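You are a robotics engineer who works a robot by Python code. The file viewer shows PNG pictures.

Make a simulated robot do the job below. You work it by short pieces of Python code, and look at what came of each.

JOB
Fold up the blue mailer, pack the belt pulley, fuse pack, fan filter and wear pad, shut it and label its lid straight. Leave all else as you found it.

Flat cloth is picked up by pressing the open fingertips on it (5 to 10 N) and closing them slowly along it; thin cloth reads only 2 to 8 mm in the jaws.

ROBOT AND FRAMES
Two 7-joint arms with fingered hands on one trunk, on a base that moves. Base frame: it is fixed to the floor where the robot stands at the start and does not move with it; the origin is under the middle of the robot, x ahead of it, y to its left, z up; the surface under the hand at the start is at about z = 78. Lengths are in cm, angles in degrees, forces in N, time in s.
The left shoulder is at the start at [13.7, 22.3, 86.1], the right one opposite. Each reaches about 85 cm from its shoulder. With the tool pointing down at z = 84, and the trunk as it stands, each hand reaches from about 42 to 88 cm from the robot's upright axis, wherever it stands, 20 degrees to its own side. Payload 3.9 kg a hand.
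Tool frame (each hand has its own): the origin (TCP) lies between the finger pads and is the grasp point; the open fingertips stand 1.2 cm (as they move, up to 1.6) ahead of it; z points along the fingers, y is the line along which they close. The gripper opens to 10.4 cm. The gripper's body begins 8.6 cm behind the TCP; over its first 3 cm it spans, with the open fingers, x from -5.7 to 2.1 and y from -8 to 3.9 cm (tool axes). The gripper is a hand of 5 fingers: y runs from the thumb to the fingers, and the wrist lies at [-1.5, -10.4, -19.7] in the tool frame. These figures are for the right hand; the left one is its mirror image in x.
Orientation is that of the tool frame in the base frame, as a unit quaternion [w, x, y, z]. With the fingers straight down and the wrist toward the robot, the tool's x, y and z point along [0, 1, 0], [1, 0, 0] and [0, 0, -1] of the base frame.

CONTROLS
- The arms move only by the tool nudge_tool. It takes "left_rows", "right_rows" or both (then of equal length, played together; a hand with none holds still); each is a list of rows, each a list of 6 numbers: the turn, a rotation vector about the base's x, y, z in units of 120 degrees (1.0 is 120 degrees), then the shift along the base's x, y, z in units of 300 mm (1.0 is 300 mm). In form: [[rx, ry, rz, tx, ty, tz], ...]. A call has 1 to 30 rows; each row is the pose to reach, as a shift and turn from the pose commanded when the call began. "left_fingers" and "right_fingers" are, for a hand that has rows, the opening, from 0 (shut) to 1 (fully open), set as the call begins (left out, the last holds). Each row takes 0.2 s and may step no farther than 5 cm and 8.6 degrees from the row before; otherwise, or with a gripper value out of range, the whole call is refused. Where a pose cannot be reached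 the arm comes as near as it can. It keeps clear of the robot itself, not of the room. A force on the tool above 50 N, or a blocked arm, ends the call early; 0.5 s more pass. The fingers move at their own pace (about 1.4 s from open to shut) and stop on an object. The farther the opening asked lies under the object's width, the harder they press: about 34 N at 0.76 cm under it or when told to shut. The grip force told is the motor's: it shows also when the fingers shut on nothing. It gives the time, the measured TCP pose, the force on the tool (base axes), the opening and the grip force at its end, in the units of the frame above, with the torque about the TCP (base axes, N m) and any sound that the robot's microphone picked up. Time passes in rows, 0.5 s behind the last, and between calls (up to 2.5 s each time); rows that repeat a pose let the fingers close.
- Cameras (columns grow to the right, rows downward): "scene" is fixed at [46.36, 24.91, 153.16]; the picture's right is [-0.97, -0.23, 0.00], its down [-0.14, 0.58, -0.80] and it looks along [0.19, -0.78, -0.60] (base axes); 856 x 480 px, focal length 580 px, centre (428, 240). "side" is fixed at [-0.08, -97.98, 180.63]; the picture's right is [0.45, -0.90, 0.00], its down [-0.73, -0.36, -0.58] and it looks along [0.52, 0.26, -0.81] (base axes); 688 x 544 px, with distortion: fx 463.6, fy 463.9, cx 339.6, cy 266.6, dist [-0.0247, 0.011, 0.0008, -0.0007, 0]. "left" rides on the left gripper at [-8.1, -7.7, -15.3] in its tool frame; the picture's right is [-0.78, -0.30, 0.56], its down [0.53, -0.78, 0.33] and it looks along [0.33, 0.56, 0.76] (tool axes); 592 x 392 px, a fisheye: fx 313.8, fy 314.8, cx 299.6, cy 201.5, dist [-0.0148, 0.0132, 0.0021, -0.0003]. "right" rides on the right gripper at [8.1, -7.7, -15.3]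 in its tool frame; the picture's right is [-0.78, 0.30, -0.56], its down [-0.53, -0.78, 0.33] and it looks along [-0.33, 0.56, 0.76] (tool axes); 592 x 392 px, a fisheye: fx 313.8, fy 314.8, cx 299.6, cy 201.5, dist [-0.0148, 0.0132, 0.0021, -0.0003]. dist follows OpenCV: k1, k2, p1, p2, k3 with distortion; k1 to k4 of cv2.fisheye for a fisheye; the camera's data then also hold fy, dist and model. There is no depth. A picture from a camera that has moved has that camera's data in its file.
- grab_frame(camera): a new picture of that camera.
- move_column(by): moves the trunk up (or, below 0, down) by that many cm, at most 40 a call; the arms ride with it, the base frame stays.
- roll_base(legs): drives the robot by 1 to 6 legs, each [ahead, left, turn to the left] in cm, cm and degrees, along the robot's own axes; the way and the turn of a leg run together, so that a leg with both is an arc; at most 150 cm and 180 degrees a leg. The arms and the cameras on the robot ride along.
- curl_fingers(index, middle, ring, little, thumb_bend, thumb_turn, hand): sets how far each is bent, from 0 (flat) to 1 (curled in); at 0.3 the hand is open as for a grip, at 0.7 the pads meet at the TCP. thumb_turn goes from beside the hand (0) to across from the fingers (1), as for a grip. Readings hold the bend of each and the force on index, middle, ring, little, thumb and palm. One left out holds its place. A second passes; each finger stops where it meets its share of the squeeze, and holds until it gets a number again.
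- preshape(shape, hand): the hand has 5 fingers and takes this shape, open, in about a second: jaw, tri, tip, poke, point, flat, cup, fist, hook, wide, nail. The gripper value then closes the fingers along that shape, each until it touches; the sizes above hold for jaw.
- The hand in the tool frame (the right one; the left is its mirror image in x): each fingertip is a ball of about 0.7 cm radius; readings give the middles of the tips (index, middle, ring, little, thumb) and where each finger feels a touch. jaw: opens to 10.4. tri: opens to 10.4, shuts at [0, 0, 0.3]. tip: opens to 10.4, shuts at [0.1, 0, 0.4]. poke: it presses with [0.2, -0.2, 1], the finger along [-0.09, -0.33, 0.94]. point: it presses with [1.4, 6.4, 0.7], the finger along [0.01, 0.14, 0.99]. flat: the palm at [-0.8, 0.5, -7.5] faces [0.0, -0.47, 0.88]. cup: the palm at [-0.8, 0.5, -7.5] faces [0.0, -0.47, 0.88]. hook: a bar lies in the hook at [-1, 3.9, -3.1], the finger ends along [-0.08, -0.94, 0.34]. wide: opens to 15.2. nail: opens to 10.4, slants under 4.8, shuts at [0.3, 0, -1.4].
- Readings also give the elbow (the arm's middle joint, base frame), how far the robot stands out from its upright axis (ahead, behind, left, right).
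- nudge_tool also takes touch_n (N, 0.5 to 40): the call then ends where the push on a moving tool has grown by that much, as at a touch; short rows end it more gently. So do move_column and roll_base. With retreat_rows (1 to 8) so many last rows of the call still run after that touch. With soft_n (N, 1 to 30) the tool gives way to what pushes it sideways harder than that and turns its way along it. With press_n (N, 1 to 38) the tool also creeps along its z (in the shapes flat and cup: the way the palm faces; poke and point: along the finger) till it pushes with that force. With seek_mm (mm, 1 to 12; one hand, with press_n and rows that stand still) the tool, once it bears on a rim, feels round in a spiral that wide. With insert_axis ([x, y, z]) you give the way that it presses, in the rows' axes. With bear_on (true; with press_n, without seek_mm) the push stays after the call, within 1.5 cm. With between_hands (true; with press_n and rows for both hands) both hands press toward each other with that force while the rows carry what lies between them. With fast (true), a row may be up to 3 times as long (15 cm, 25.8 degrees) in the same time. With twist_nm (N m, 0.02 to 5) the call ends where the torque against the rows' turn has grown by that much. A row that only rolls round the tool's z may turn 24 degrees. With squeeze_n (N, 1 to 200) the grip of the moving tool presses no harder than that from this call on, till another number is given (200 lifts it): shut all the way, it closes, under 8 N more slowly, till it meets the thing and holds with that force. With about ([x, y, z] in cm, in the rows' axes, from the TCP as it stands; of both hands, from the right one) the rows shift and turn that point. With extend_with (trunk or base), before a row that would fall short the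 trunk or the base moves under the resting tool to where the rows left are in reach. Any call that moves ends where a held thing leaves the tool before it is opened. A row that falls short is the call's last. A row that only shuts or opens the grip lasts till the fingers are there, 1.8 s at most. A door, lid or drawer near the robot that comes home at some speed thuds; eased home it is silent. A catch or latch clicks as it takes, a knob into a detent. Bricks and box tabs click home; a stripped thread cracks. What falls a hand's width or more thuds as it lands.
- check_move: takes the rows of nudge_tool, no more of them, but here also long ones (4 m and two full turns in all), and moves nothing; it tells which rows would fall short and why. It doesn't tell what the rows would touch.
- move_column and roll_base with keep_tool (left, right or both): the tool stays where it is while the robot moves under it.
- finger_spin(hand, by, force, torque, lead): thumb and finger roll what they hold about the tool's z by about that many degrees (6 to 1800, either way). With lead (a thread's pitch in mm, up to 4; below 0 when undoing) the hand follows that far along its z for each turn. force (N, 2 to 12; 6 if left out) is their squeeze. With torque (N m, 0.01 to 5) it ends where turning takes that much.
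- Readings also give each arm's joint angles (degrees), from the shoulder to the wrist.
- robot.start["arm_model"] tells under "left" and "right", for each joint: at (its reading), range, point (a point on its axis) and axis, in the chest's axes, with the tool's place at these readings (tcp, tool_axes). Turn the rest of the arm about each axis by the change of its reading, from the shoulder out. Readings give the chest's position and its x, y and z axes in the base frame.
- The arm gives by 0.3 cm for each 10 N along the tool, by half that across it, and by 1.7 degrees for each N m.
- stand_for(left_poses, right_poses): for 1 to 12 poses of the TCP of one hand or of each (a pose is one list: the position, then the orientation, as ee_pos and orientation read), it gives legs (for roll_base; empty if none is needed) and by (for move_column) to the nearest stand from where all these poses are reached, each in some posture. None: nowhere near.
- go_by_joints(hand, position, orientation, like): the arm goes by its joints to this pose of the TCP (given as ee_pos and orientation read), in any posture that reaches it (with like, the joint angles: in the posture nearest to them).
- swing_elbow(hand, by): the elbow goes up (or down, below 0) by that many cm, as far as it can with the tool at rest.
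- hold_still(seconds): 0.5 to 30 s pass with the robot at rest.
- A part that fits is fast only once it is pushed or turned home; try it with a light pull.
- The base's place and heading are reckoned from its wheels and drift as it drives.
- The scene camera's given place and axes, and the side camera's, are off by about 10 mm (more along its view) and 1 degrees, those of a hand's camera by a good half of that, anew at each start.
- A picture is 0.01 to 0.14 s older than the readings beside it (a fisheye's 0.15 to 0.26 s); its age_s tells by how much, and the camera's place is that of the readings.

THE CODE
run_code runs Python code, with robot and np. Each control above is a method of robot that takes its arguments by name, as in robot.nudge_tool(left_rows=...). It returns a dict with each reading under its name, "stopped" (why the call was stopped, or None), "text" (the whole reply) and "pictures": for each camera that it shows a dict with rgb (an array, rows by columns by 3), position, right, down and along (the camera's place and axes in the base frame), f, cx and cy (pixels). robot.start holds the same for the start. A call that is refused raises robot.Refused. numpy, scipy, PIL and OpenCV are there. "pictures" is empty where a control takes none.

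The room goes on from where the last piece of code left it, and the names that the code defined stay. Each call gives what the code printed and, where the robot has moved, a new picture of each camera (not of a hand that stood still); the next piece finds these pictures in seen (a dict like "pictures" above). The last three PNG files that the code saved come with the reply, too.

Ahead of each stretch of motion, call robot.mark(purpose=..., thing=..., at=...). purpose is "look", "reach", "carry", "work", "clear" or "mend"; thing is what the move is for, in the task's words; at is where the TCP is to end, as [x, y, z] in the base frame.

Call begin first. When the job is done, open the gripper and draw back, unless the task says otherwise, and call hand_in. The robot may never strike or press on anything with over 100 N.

Request:
begin()

```text
The code runs in /workdir/runs/start0.
time_s: 0.0
left_ee_pos: [46.6, -0.36, 98.68]
left_orientation: [-0.001, 0.707, 0.707, 0.0]
left_wrist_force: [0.4, 0.8, 0.2]
left_moment: [-0.01, 0.0, -0.01]
left_opening: 10.37
left_finger_force: 0.0
left_shape: jaw
left_bend: [0.3, 0.3, 0.3, 0.3, 0.3, 0.97]
left_finger forces: [0.0, 0.0, 0.1, 0.1, 0.0, 0.1]
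left_fingertips: [[-0.61, 5.74, 0.28], [1.15, 5.95, 0.47], [2.74, 5.95, 0.01], [4.3, 5.68, -1.87], [-0.06, -5.97, 0.18]]
left_joint angles: [151.9, 13.6, -64.2, 97.3, 91.1, -115.3, 83.5]
left_elbow: [39.75, 28.01, 105.4]
right_ee_pos: [39.57, -46.39, 95.86]
right_orientation: [-0.001, 0.707, 0.707, 0.0]
right_wrist_force: [-0.7, -0.1, -0.4]
right_moment: [-0.04, 0.01, 0.0]
right_opening: 10.37
right_finger_force: 0.1
right_shape: jaw
right_bend: [0.3, 0.3, 0.3, 0.3, 0.3, 0.97]
right_finger forces: [0.0, 0.0, 0.0, 0.0, 0.0, 0.0]
right_fingertips: [[0.57, 5.82, 0.31], [-1.11, 5.94, 0.38], [-2.79, 5.95, 0.03], [-4.28, 5.67, -1.92], [0.0, -5.91, 0.2]]
right_joint angles: [70.7, 122.2, -7.6, 104.1, -58.8, 82.8, -172.0]
right_elbow: [3.36, -49.94, 100.14]
trunk travel left (down, up): [-2.5, 36.6]
robot x, y, heading: [-0.02, -0.24, 0.2]
stands out: [54.3, 46.2, 34.8, 57.4]
chest position: [10.41, -0.2, 87.84]
chest axes: [[0.8901, 0.0009, -0.4558], [0.0, 1.0, 0.0019], [0.4558, -0.0017, 0.8901]]
at 0 s; pictures: scene, right, left, side
```

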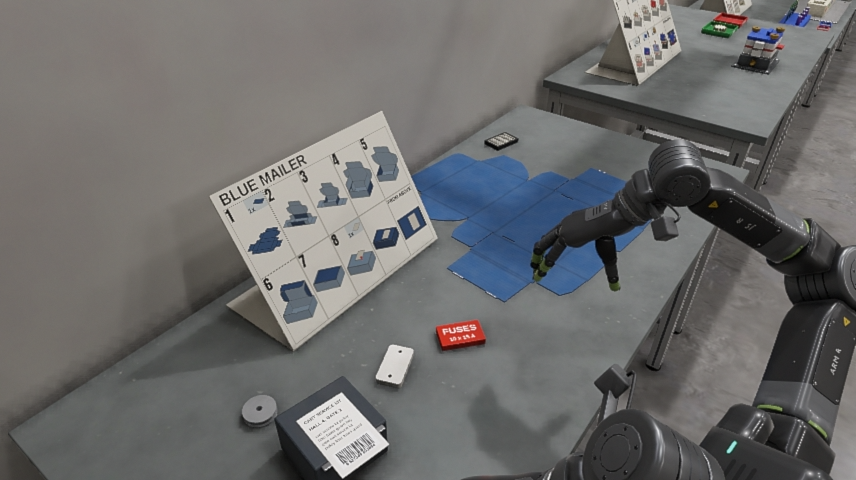

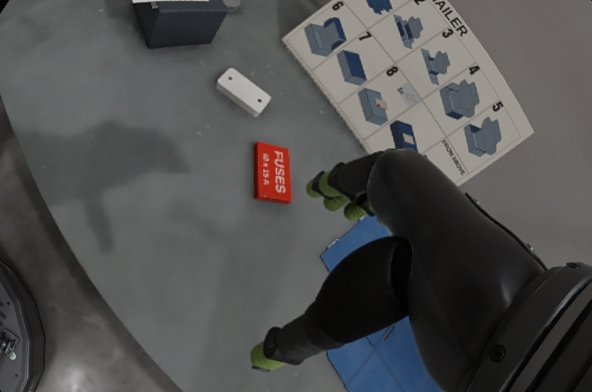

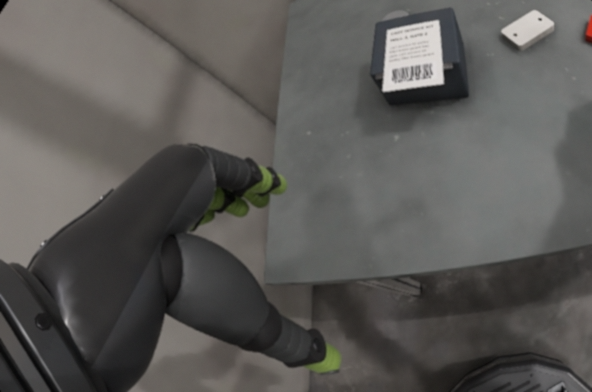

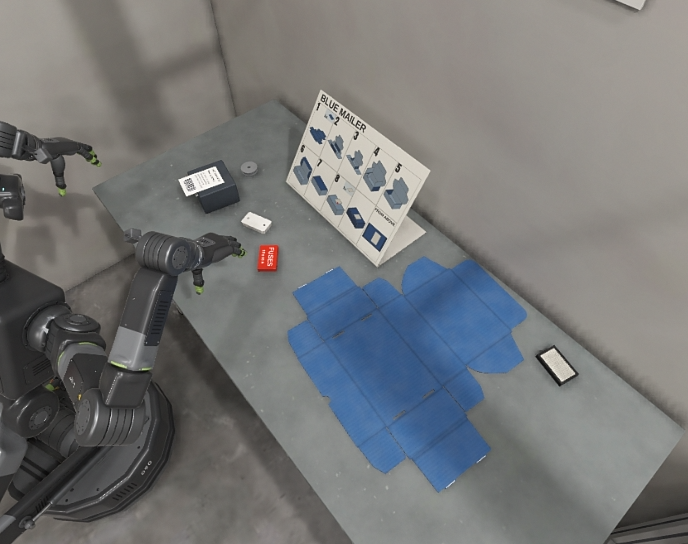

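```python
import numpy as np, cv2, os, json
from PIL import Image
print(robot.start.keys())
S=robot.start['pictures']
for k,v in S.items():
    print(k,{a:(b if a!='rgb' else b.shape) for a,b in v.items()})
print(robot.start['arm_model'])
def crop(img,x0,y0,x1,y1,s,name):
    c=img[y0:y1,x0:x1]
    c=cv2.resize(c,None,fx=s,fy=s,interpolation=cv2.INTER_CUBIC)
    Image.fromarray(c).save(name)
crop(S['scene']['rgb'],200,100,450,360,5,'a.png')
crop(S['right']['rgb'],270,0,545,200,5,'b.png')
crop(S['side']['rgb'],270,240,590,510,4,'c.png')
```

```text
dict_keys(['stopped', 'text', 'time_s', 'left_ee_pos', 'left_orientation', 'left_wrist_force', 'left_moment', 'left_opening', 'left_finger_force', 'left_shape', 'left_bend', 'left_finger forces', 'left_fingertips', 'left_joint angles', 'left_elbow', 'right_ee_pos', 'right_orientation', 'right_wrist_force', 'right_moment', 'right_opening', 'right_finger_force', 'right_shape', 'right_bend', 'right_finger forces', 'right_fingertips', 'right_joint angles', 'right_elbow', 'trunk travel left (down, up)', 'robot x, y, heading', 'stands out', 'chest position', 'chest axes', 'pictures', 'arm_model'])
scene {'position': array([ 46.36,  24.91, 153.16]), 'right': array([-0.9722, -0.2343,  0.    ]), 'down': array([-0.1409,  0.5844, -0.7992]), 'along': array([ 0.1873, -0.7769, -0.6011]), 'f': 580.4, 'cx': 428.0, 'cy': 240.0, 'age_s': 0.054, 'rgb': (480, 856, 3)}
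right {'position': array([ 31.97, -38.22, 111.21]), 'right': array([ 0.2963, -0.7767,  0.5558]), 'down': array([-0.7766, -0.5347, -0.3332]), 'along': array([ 0.556 , -0.3329, -0.7616]), 'f': 313.8, 'cx': 299.6, 'cy': 201.5, 'fy': 314.8, 'dist': array([-0.0148,  0.0132,  0.0021, -0.0003]), 'model': 'fisheye', 'age_s': 0.167, 'rgb': (392, 592, 3)}
left {'position': array([ 38.99,  -8.51, 114.07]), 'right': array([-0.2969, -0.7758, -0.5568]), 'down': array([-0.7771,  0.5352, -0.3313]), 'along': array([ 0.5551,  0.3343, -0.7617]), 'f': 313.8, 'cx': 299.6, 'cy': 201.5, 'fy': 314.8, 'dist': array([-0.0148,  0.0132,  0.0021, -0.0003]), 'model': 'fisheye', 'age_s': 0.196, 'rgb': (392, 592, 3)}
side {'position': array([-8.0000e-02, -9.7980e+01,  1.8063e+02]), 'right': array([ 0.4456, -0.8952,  0.    ]), 'down': array([-0.7262, -0.3614, -0.5848]), 'along': array([ 0.5235,  0.2606, -0.8112]), 'f': 463.6, 'cx': 339.6, 'cy': 266.6, 'fy': 463.9, 'dist': array([-0.0247,  0.011 ,  0.0008, -0.0007,  0.    ]), 'model': 'radial', 'age_s': 0.048, 'rgb': (544, 688, 3)}
{'left': {'at': [151.88, 13.59, -64.24, 97.3, 91.12, -115.27, 83.51], 'range': [[-66.0, 170.0], [-23.0, 147.0], [-147.0, 147.0], [2.0, 144.0], [-164.0, 164.0], [-115.0, 115.0], [-172.0, 172.0]], 'point': [[3.78, 15.52, -0.04], [3.79, 22.47, -0.05], [8.27, 24.79, 8.38], [18.16, 28.45, 28.84], [15.7, 20.02, 33.35], [8.69, 1.56, 39.11], [13.64, 1.55, 36.72]], 'axis': [[-0.0009, -1.0, 0.0017], [-0.8831, 0.0016, 0.4691], [-0.4562, -0.2361, -0.858], [0.8429, -0.4237, -0.3316], [0.3409, 0.8974, -0.28], [-0.4326, -0.1147, -0.8943], [-0.9003, 0.0022, 0.4353]], 'slides': [False, False, False, False, False, False, False], 'tcp': [26.99, 0.01, 26.35], 'tool_axes': [[0.0012, 1.0, -0.0025], [0.8894, 0.0001, 0.4571], [0.4571, -0.0028, -0.8894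]]}, 'right': {'at': [70.69, 122.21, -7.62, 104.12, -58.82, 82.75, -172.03], 'range': [[-66.0, 170.0], [-23.0, 147.0], [-147.0, 147.0], [2.0, 144.0], [-164.0, 164.0], [-115.0, 115.0], [-172.0, 172.0]], 'point': [[3.76, -15.19, 0.01], [3.75, -22.14, 0.03], [-1.2, -30.45, 1.76], [-11.9, -49.97, 7.61], [-7.43, -50.3, 16.41], [3.7, -47.45, 33.46], [8.65, -47.46, 31.07]], 'axis': [[-0.0009, -1.0, 0.0017], [-0.3283, -0.0013, -0.9446], [-0.5042, -0.8454, 0.1764], [-0.7482, 0.5296, 0.3997], [0.5413, 0.1389, 0.8293], [-0.059, 0.9901, -0.1273], [0.9003, -0.0022, -0.4352]], 'slides': [False, False, False, False, False, False, False], 'tcp': [22.01, -46.0, 20.69], 'tool_axes': [[0.0013, 1.0, -0.0024], [0.8894, -0.0001, 0.4572], [0.4572, -0.0027, -0.8894]]}}
at 0 s; pictures: a.png, b.png, c.png
```

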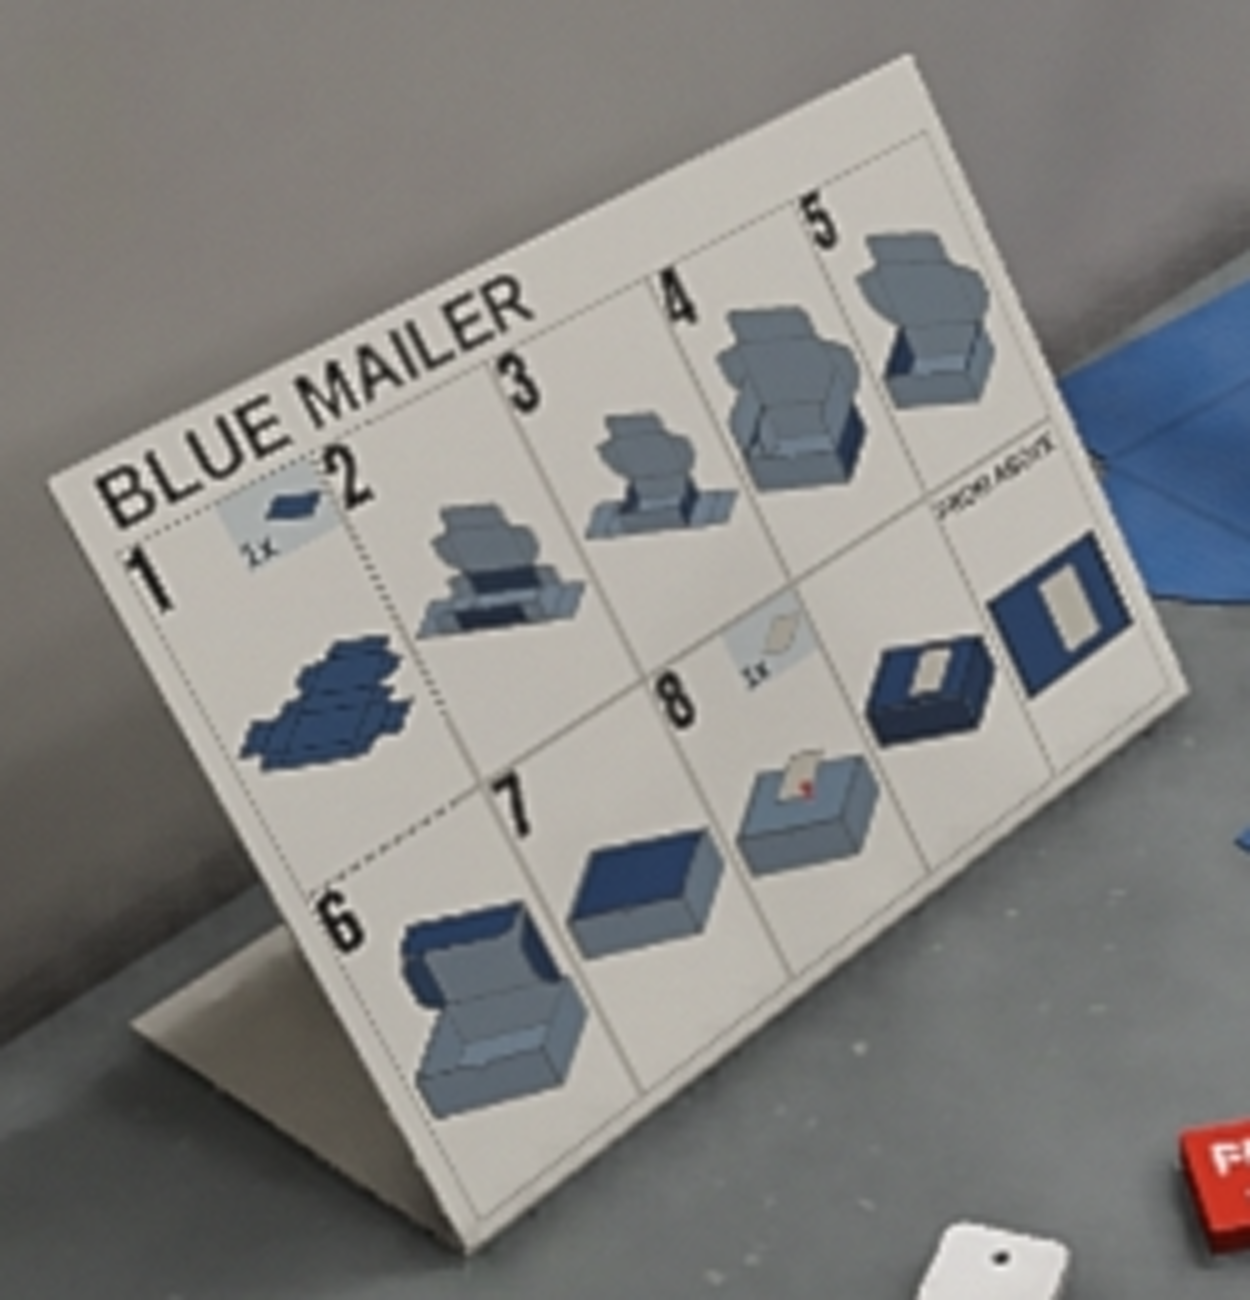

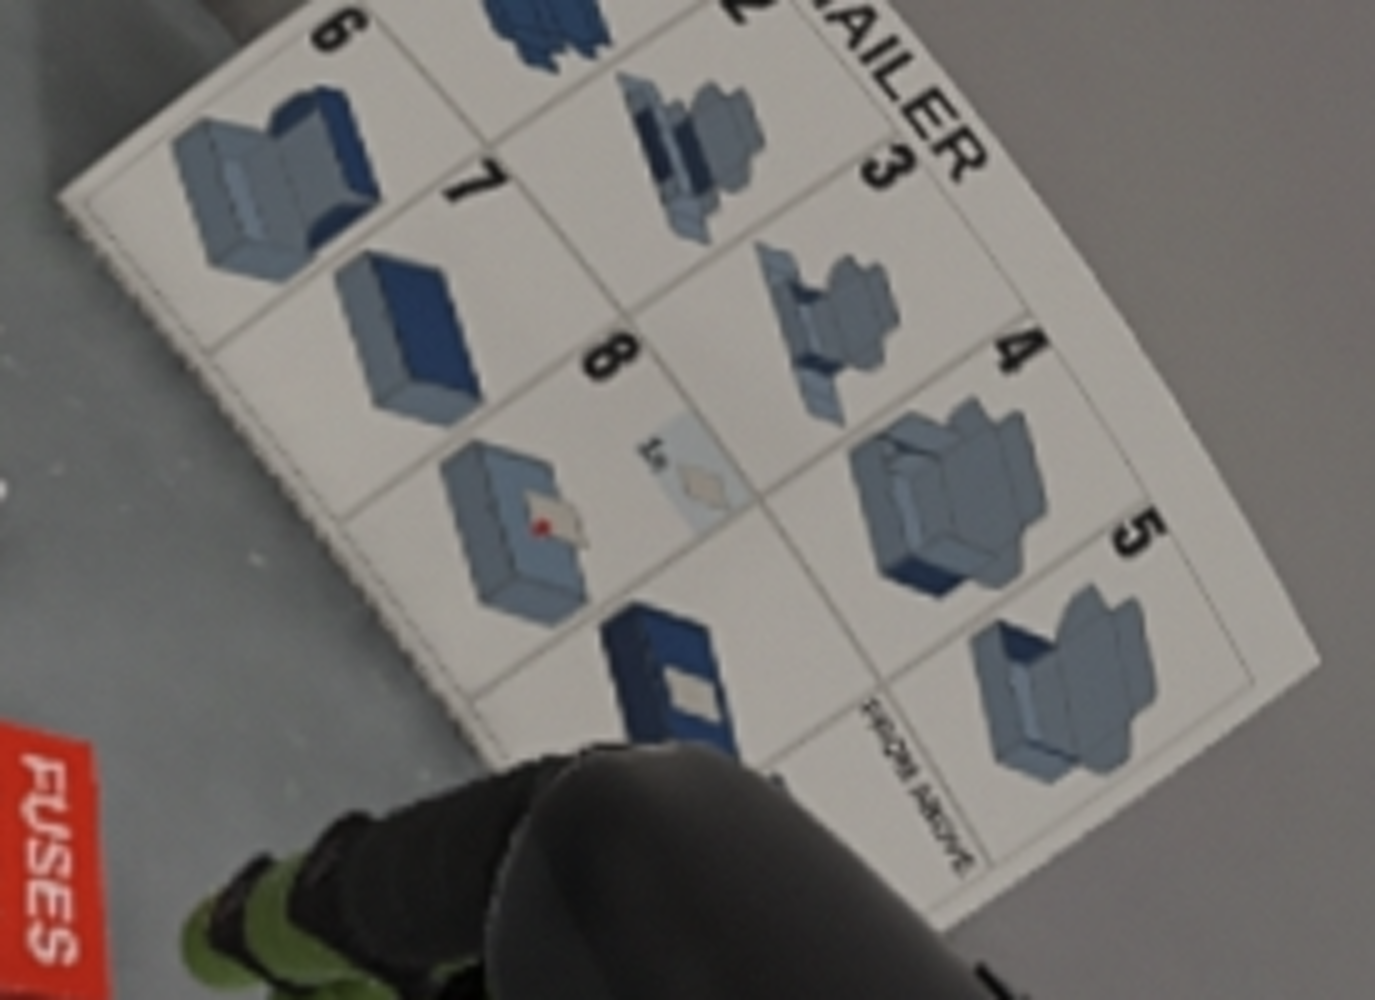

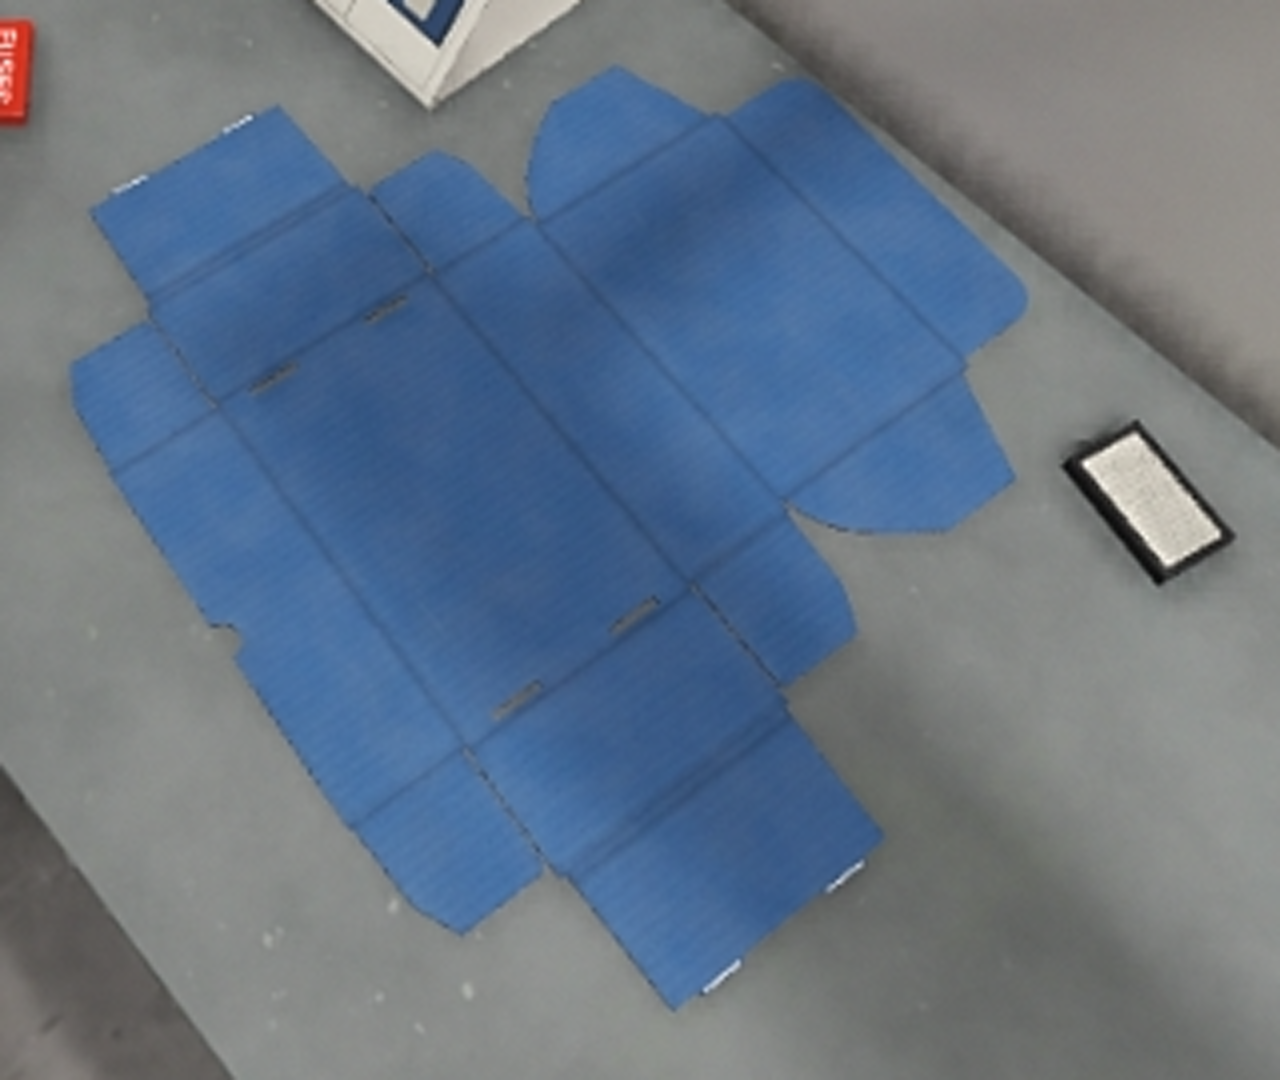

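```python
from scipy.spatial.transform import Rotation as Rot
def proj(c,P):
    P=np.atleast_2d(np.asarray(P,float))-c['position']
    x=P@c['right'];y=P@c['down'];z=P@c['along']
    fx=c['f'];fy=c.get('fy',fx);m=c.get('model')
    if m=='fisheye':
        r=np.hypot(x,y);th=np.arctan2(r,z);k=c['dist']
        td=th*(1+k[0]*th**2+k[1]*th**4+k[2]*th**6+k[3]*th**8)
        s=td/np.maximum(r,1e-9);u=x*s;v=y*s
    else:
        u=x/z;v=y/z
        if m=='radial':
            k1,k2,p1,p2,k3=c['dist'];r2=u*u+v*v;g=1+k1*r2+k2*r2**2+k3*r2**3
            u,v=u*g+2*p1*u*v+p2*(r2+2*u*u),v*g+p1*(r2+2*v*v)+2*p2*u*v
    return np.stack([u*fx+c['cx'],v*fy+c['cy']],1)
def ray(c,uv):
    uv=np.atleast_2d(np.asarray(uv,float))
    fx=c['f'];fy=c.get('fy',fx);m=c.get('model')
    K=np.array([[fx,0,c['cx']],[0,fy,c['cy']],[0,0,1]])
    if m=='fisheye':
        u=(uv[:,0]-c['cx'])/fx;v=(uv[:,1]-c['cy'])/fy;td=np.hypot(u,v);th=td.copy();k=c['dist']
        for i in range(20): th=td/(1+k[0]*th**2+k[1]*th**4+k[2]*th**6+k[3]*th**8)
        s=np.sin(th)/np.maximum(td,1e-9);d=np.stack([u*s,v*s,np.cos(th)],1)
    else:
        p=cv2.undistortPoints(uv.reshape(-1,1,2),K,np.array(c['dist']) if m=='radial' else None).reshape(-1,2)
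        d=np.c_[p,np.ones(len(p))]
    D=d@np.array([c['right'],c['down'],c['along']])
    return D/np.linalg.norm(D,axis=1)[:,None]
def onz(c,uv,z):
    D=ray(c,uv);t=(z-c['position'][2])/D[:,2]
    return c['position']+D*t[:,None]
def tri(obs):
    A=np.zeros((3,3));b=np.zeros(3)
    for c,uv in obs:
        d=ray(c,uv)[0];M=np.eye(3)-np.outer(d,d);A+=M;b+=M@c['position']
    p=np.linalg.solve(A,b)
    return p,[float(np.linalg.norm(proj(c,p)[0]-uv)) for c,uv in obs]
def topview(c,x0,x1,y0,y1,z,s=12,grid=5,name=None):
    # image up = +x, image right = -y
    H=int((x1-x0)*s);W=int((y1-y0)*s)
    xs=x1-(np.arange(H)+.5)/s;ys=y1-(np.arange(W)+.5)/s
    X,Y=np.meshgrid(xs,ys,indexing='ij')
    uv=proj(c,np.c_[X.ravel(),Y.ravel(),np.full(X.size,z)]).astype(np.float32)
    im=cv2.remap(c['rgb'],uv[:,0].reshape(H,W),uv[:,1].reshape(H,W),cv2.INTER_CUBIC)
    if grid:
        ov=im.copy()
        for x in range(int(np.ceil(x0/grid))*grid,int(x1)+1,grid):
            r=int((x1-x)*s);cv2.line(ov,(0,r),(W,r),(255,255,0),1);cv2.putText(im,str(x),(2,r-2),0,0.45,(255,255,0),1);cv2.putText(ov,str(x),(2,r-2),0,0.45,(255,255,0),1)
        for y in range(int(np.ceil(y0/grid))*grid,int(y1)+1,grid):
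            r=int((y1-y)*s);cv2.line(ov,(r,0),(r,H),(255,255,0),1);cv2.putText(im,str(y),(r+2,12),0,0.45,(255,255,0),1);cv2.putText(ov,str(y),(r+2,12),0,0.45,(255,255,0),1)
        im=cv2.addWeighted(im,0.75,ov,0.25,0)
    if name: Image.fromarray(im).save(name)
    return im
topview(S['side'],20,100,-130,10,78,s=10,name='a.png')
topview(S['scene'],20,100,-130,10,78,s=10,name='b.png');
```

```text
at 0 s; pictures: a.png, b.png
```

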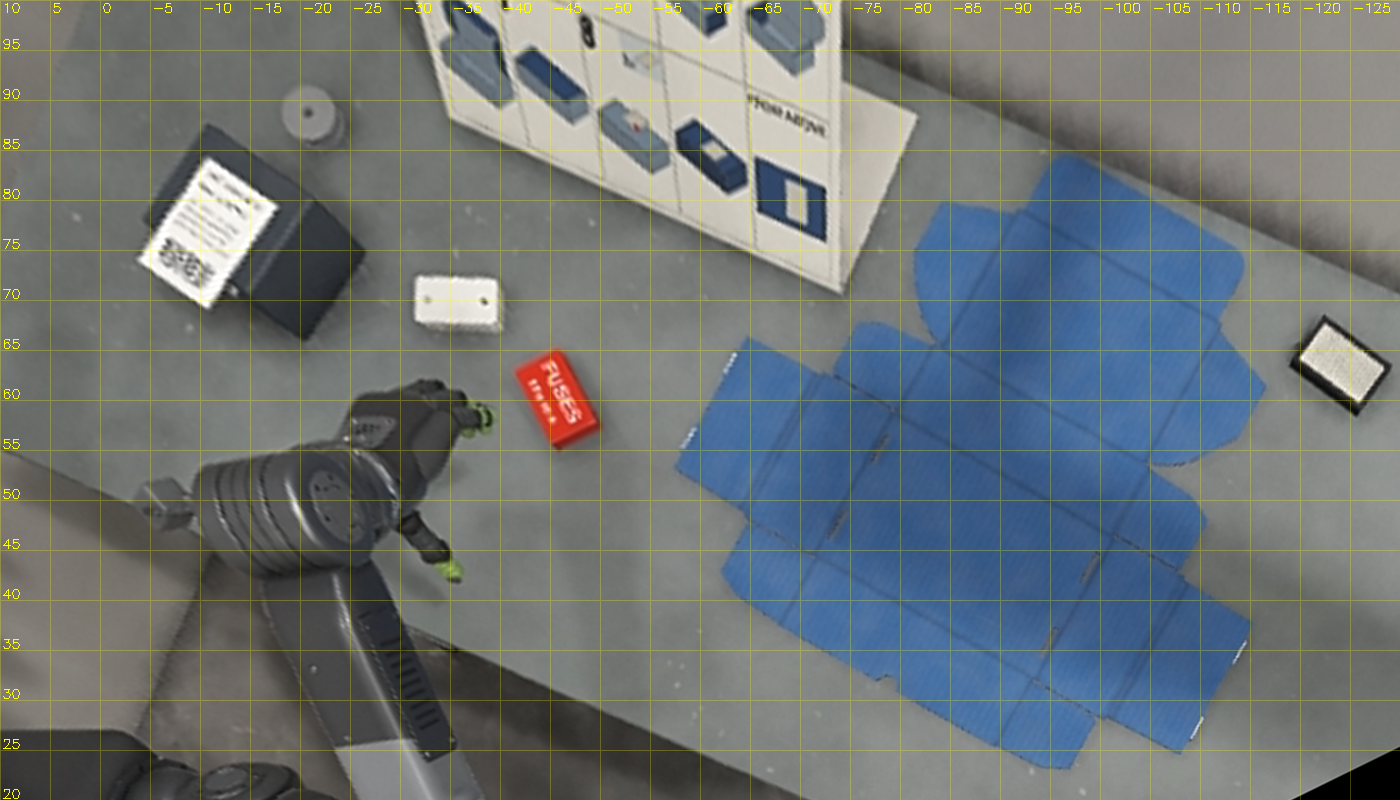

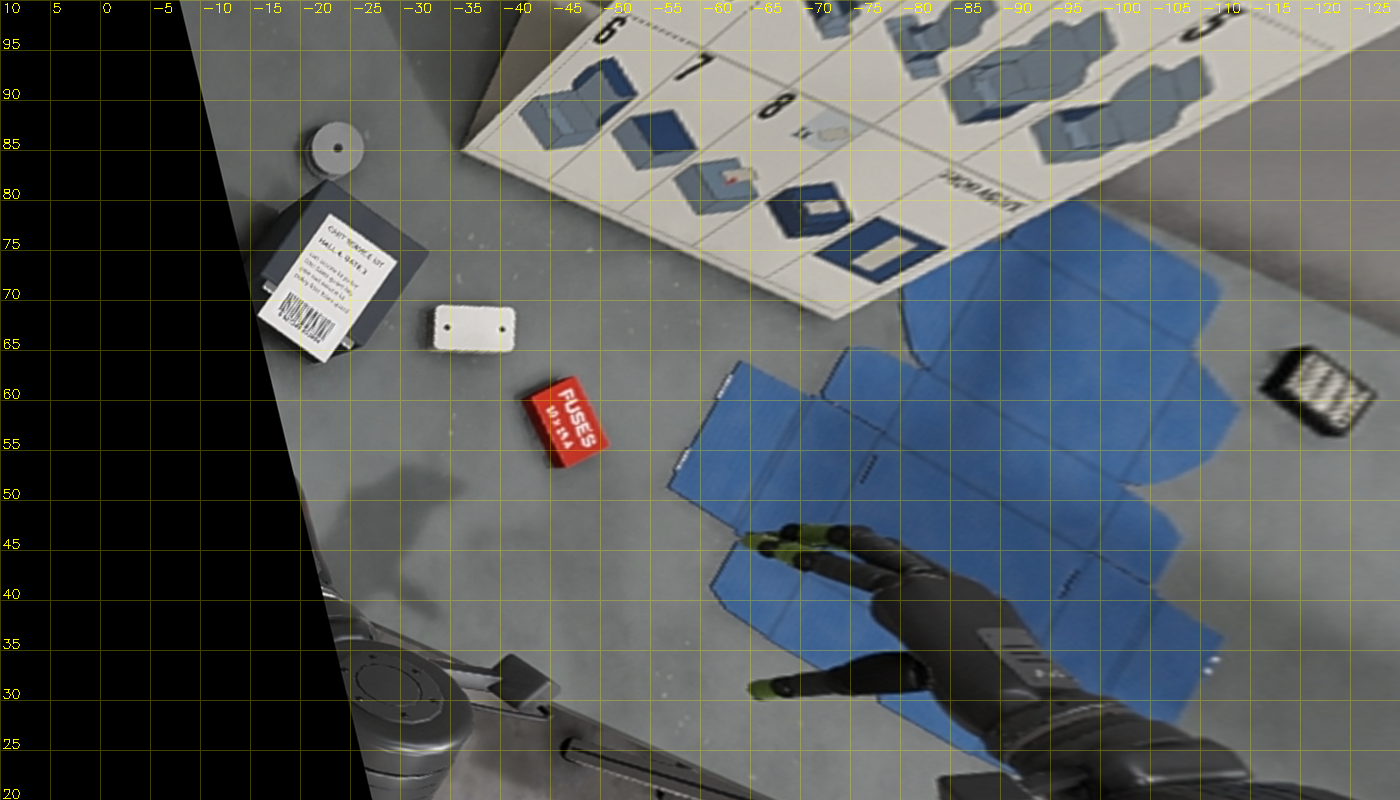

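```python
def grab(cam,n=1):
    ims=[]
    for i in range(n):
        r=robot.grab_frame(camera=cam);c=r['pictures'][cam];ims.append(c['rgb'].astype(float))
    c=dict(c);c['rgb']=np.clip(np.mean(ims,0),0,255).astype(np.uint8);return c
A0={k:grab(k,5) for k in ['scene','side','left','right']}
def crop(img,x0,y0,x1,y1,s,name,ticks=10,gain=1.0,gamma=1.0):
    x0=max(0,int(x0));y0=max(0,int(y0));x1=min(img.shape[1],int(x1));y1=min(img.shape[0],int(y1))
    c=img[y0:y1,x0:x1]
    c=cv2.resize(c,None,fx=s,fy=s,interpolation=cv2.INTER_CUBIC)
    if gain!=1 or gamma!=1: c=np.clip(255*(c/255.)**gamma*gain,0,255).astype(np.uint8)
    c=np.ascontiguousarray(c)
    if ticks:
        for x in range((x0//ticks+1)*ticks,x1,ticks):
            X=int((x-x0+.5)*s);cv2.line(c,(X,0),(X,8),(255,255,0),1)
            if x%(2*ticks)==0: cv2.putText(c,str(x),(X-12,20),0,0.4,(255,255,0),1)
        for y in range((y0//ticks+1)*ticks,y1,ticks):
            Y=int((y-y0+.5)*s);cv2.line(c,(0,Y),(8,Y),(255,255,0),1)
            if y%(2*ticks)==0: cv2.putText(c,str(y),(10,Y+4),0,0.4,(255,255,0),1)
    Image.fromarray(c).save(name)
crop(A0['scene']['rgb'],405,120,665,320,6,'a.png')
crop(A0['side']['rgb'],280,250,540,500,6,'b.png')
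crop(A0['right']['rgb'],240,130,450,392,5,'c.png')
```

```text
at 0 s; pictures: a.png, b.png, c.png
```

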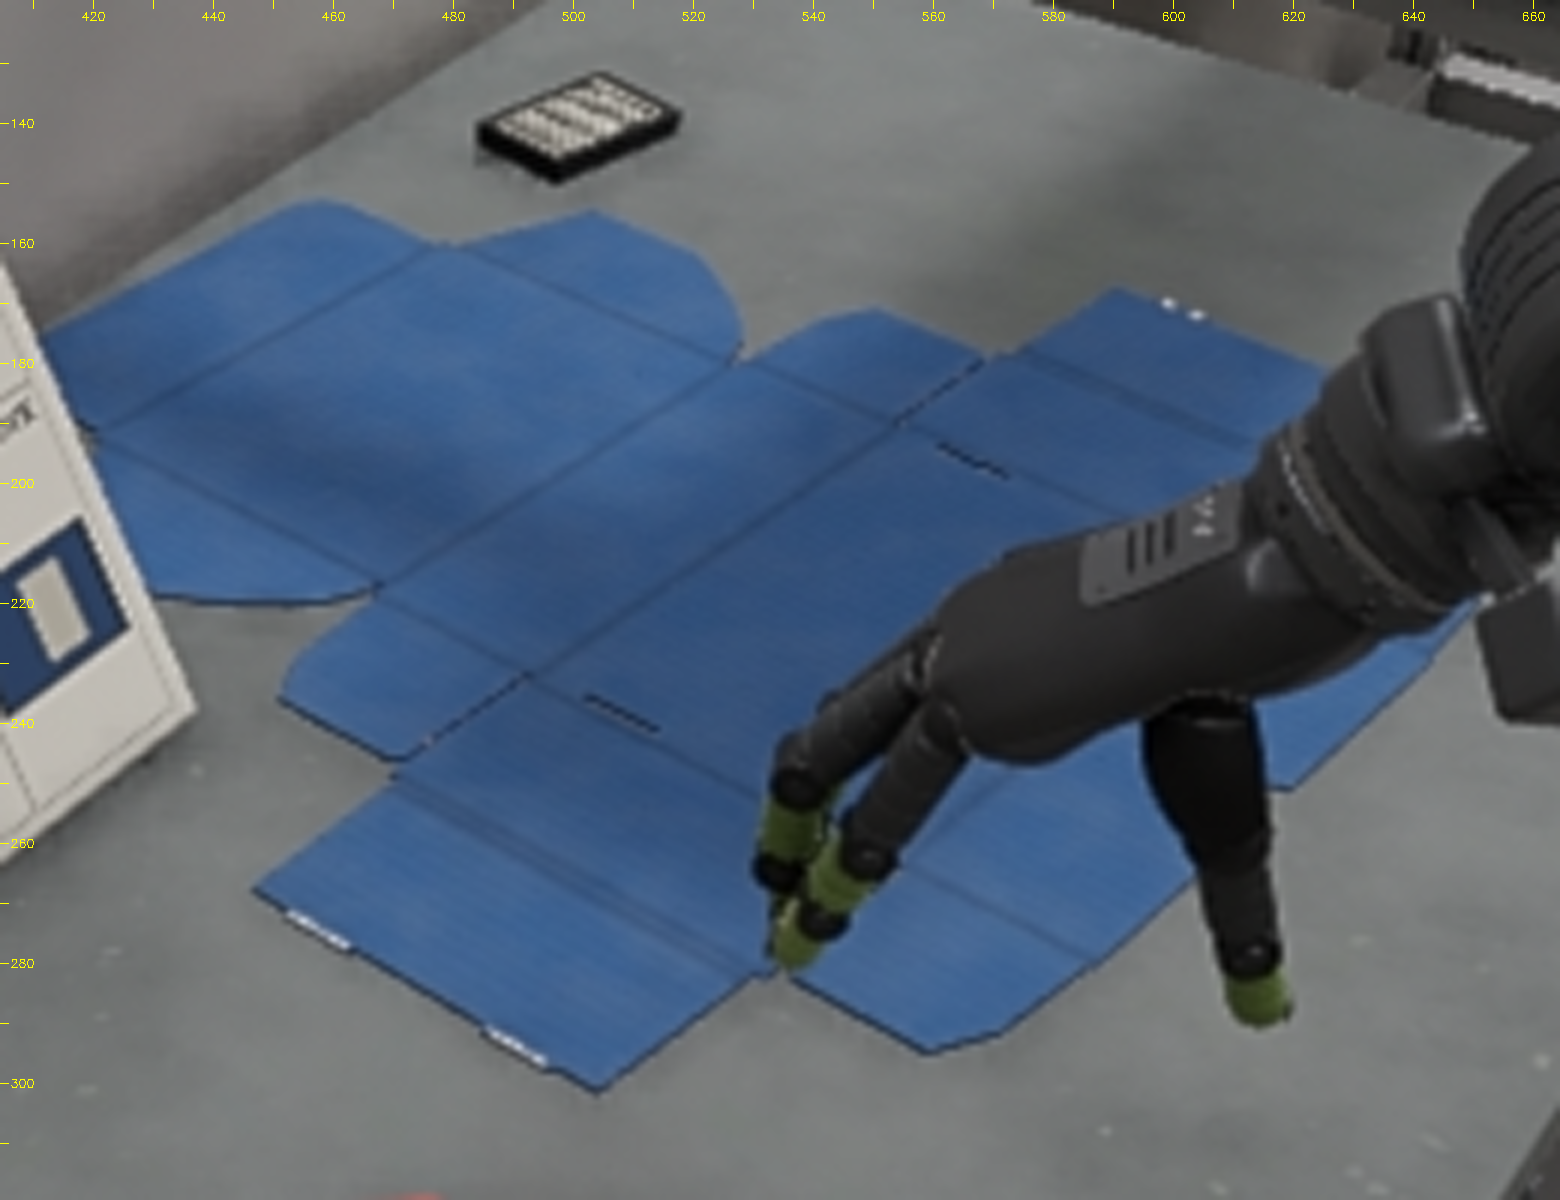

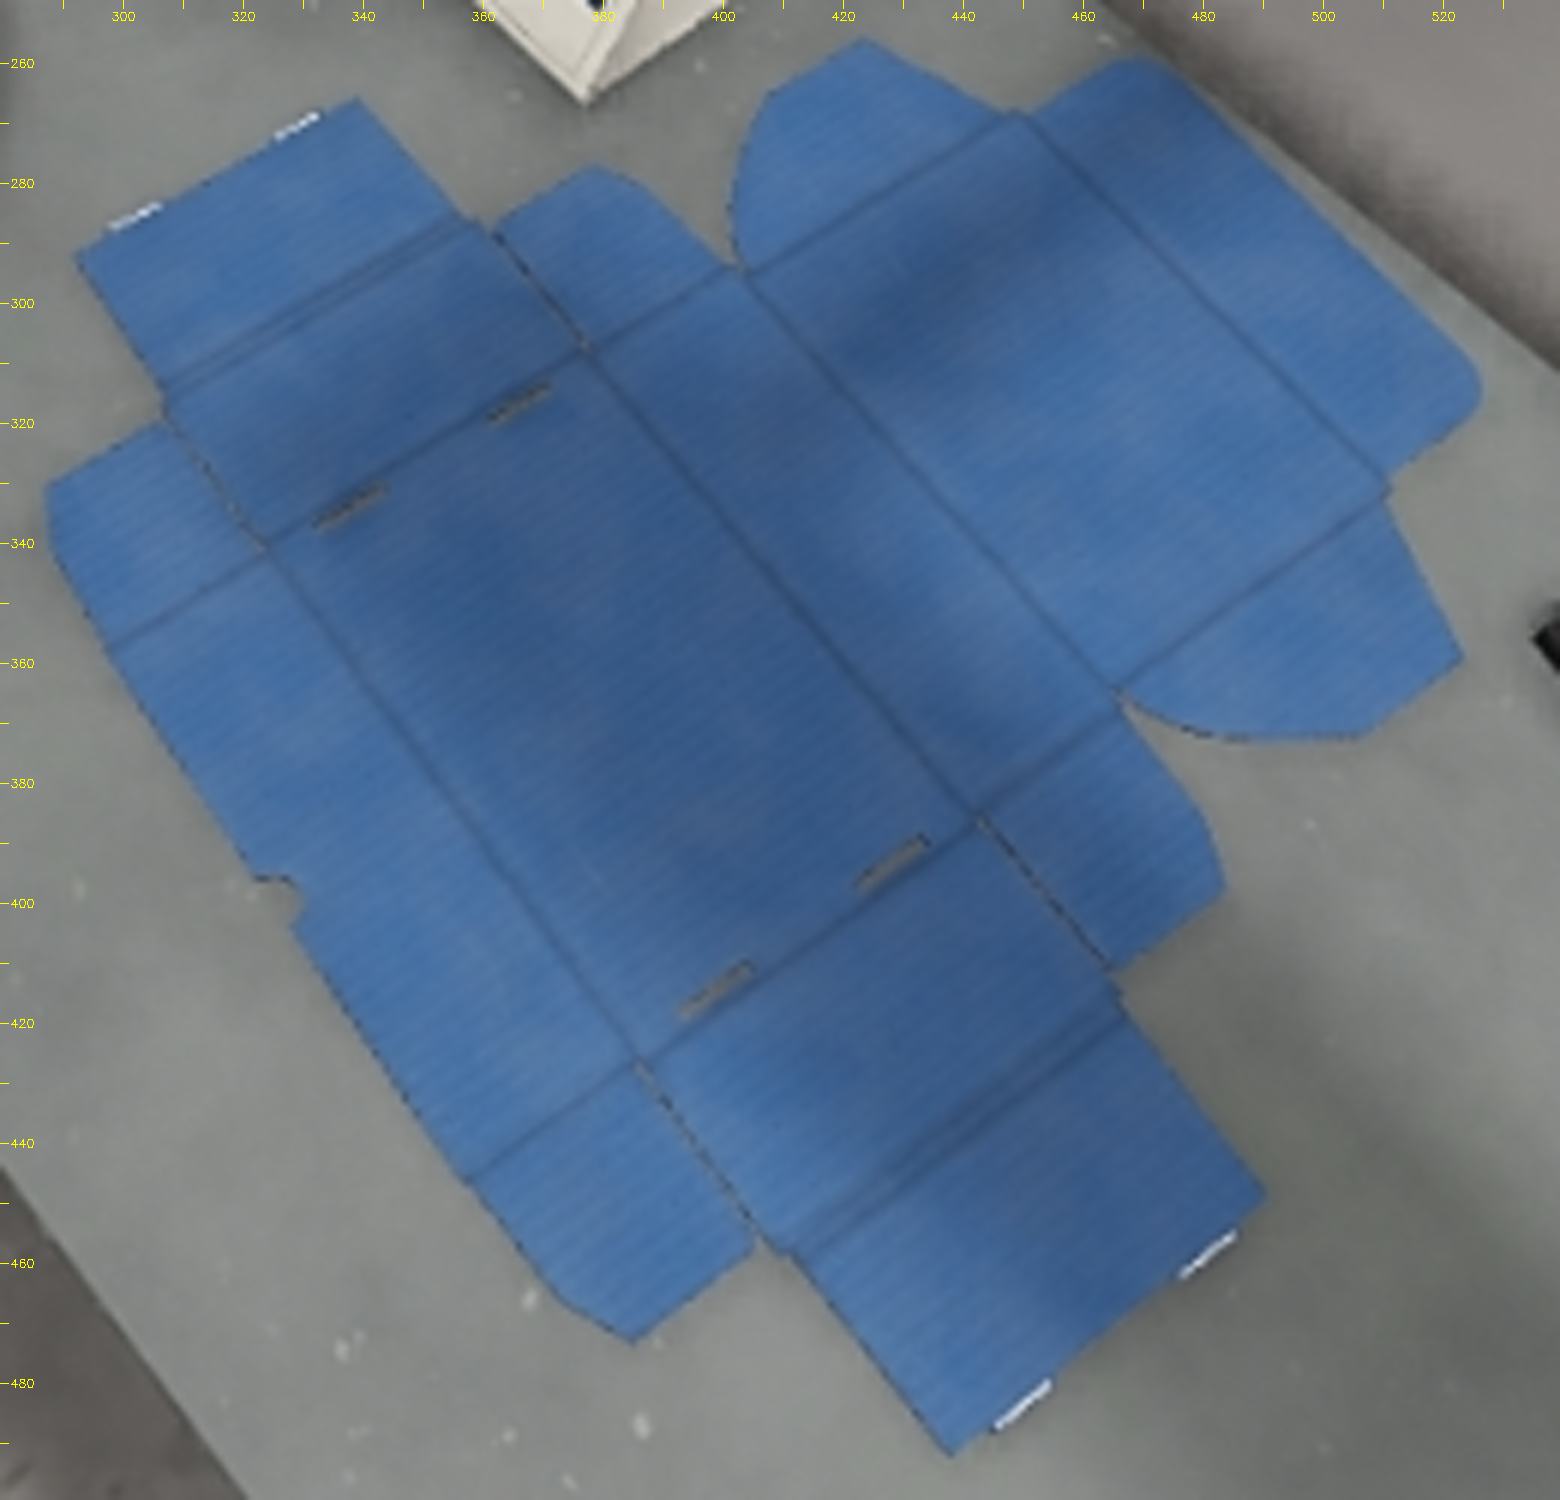

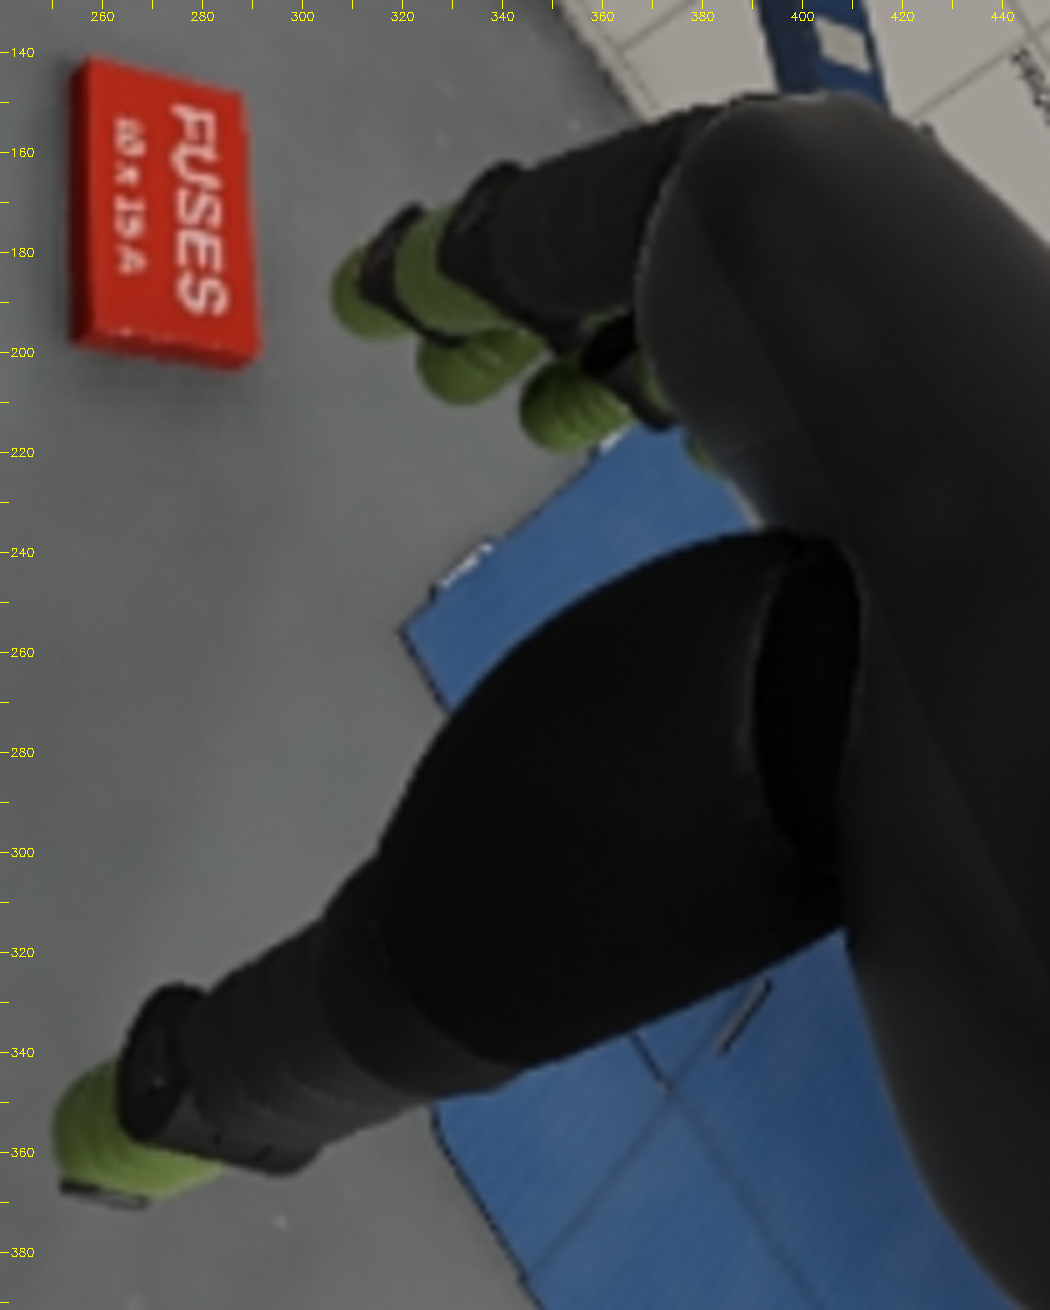

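```python
crop(A0['scene']['rgb'],230,300,500,480,6,'a.png')
crop(A0['side']['rgb'],40,120,300,310,6,'b.png')
crop(A0['right']['rgb'],120,0,330,130,7,'c.png')
```

```text
at 0 s; pictures: a.png, b.png, c.png
```

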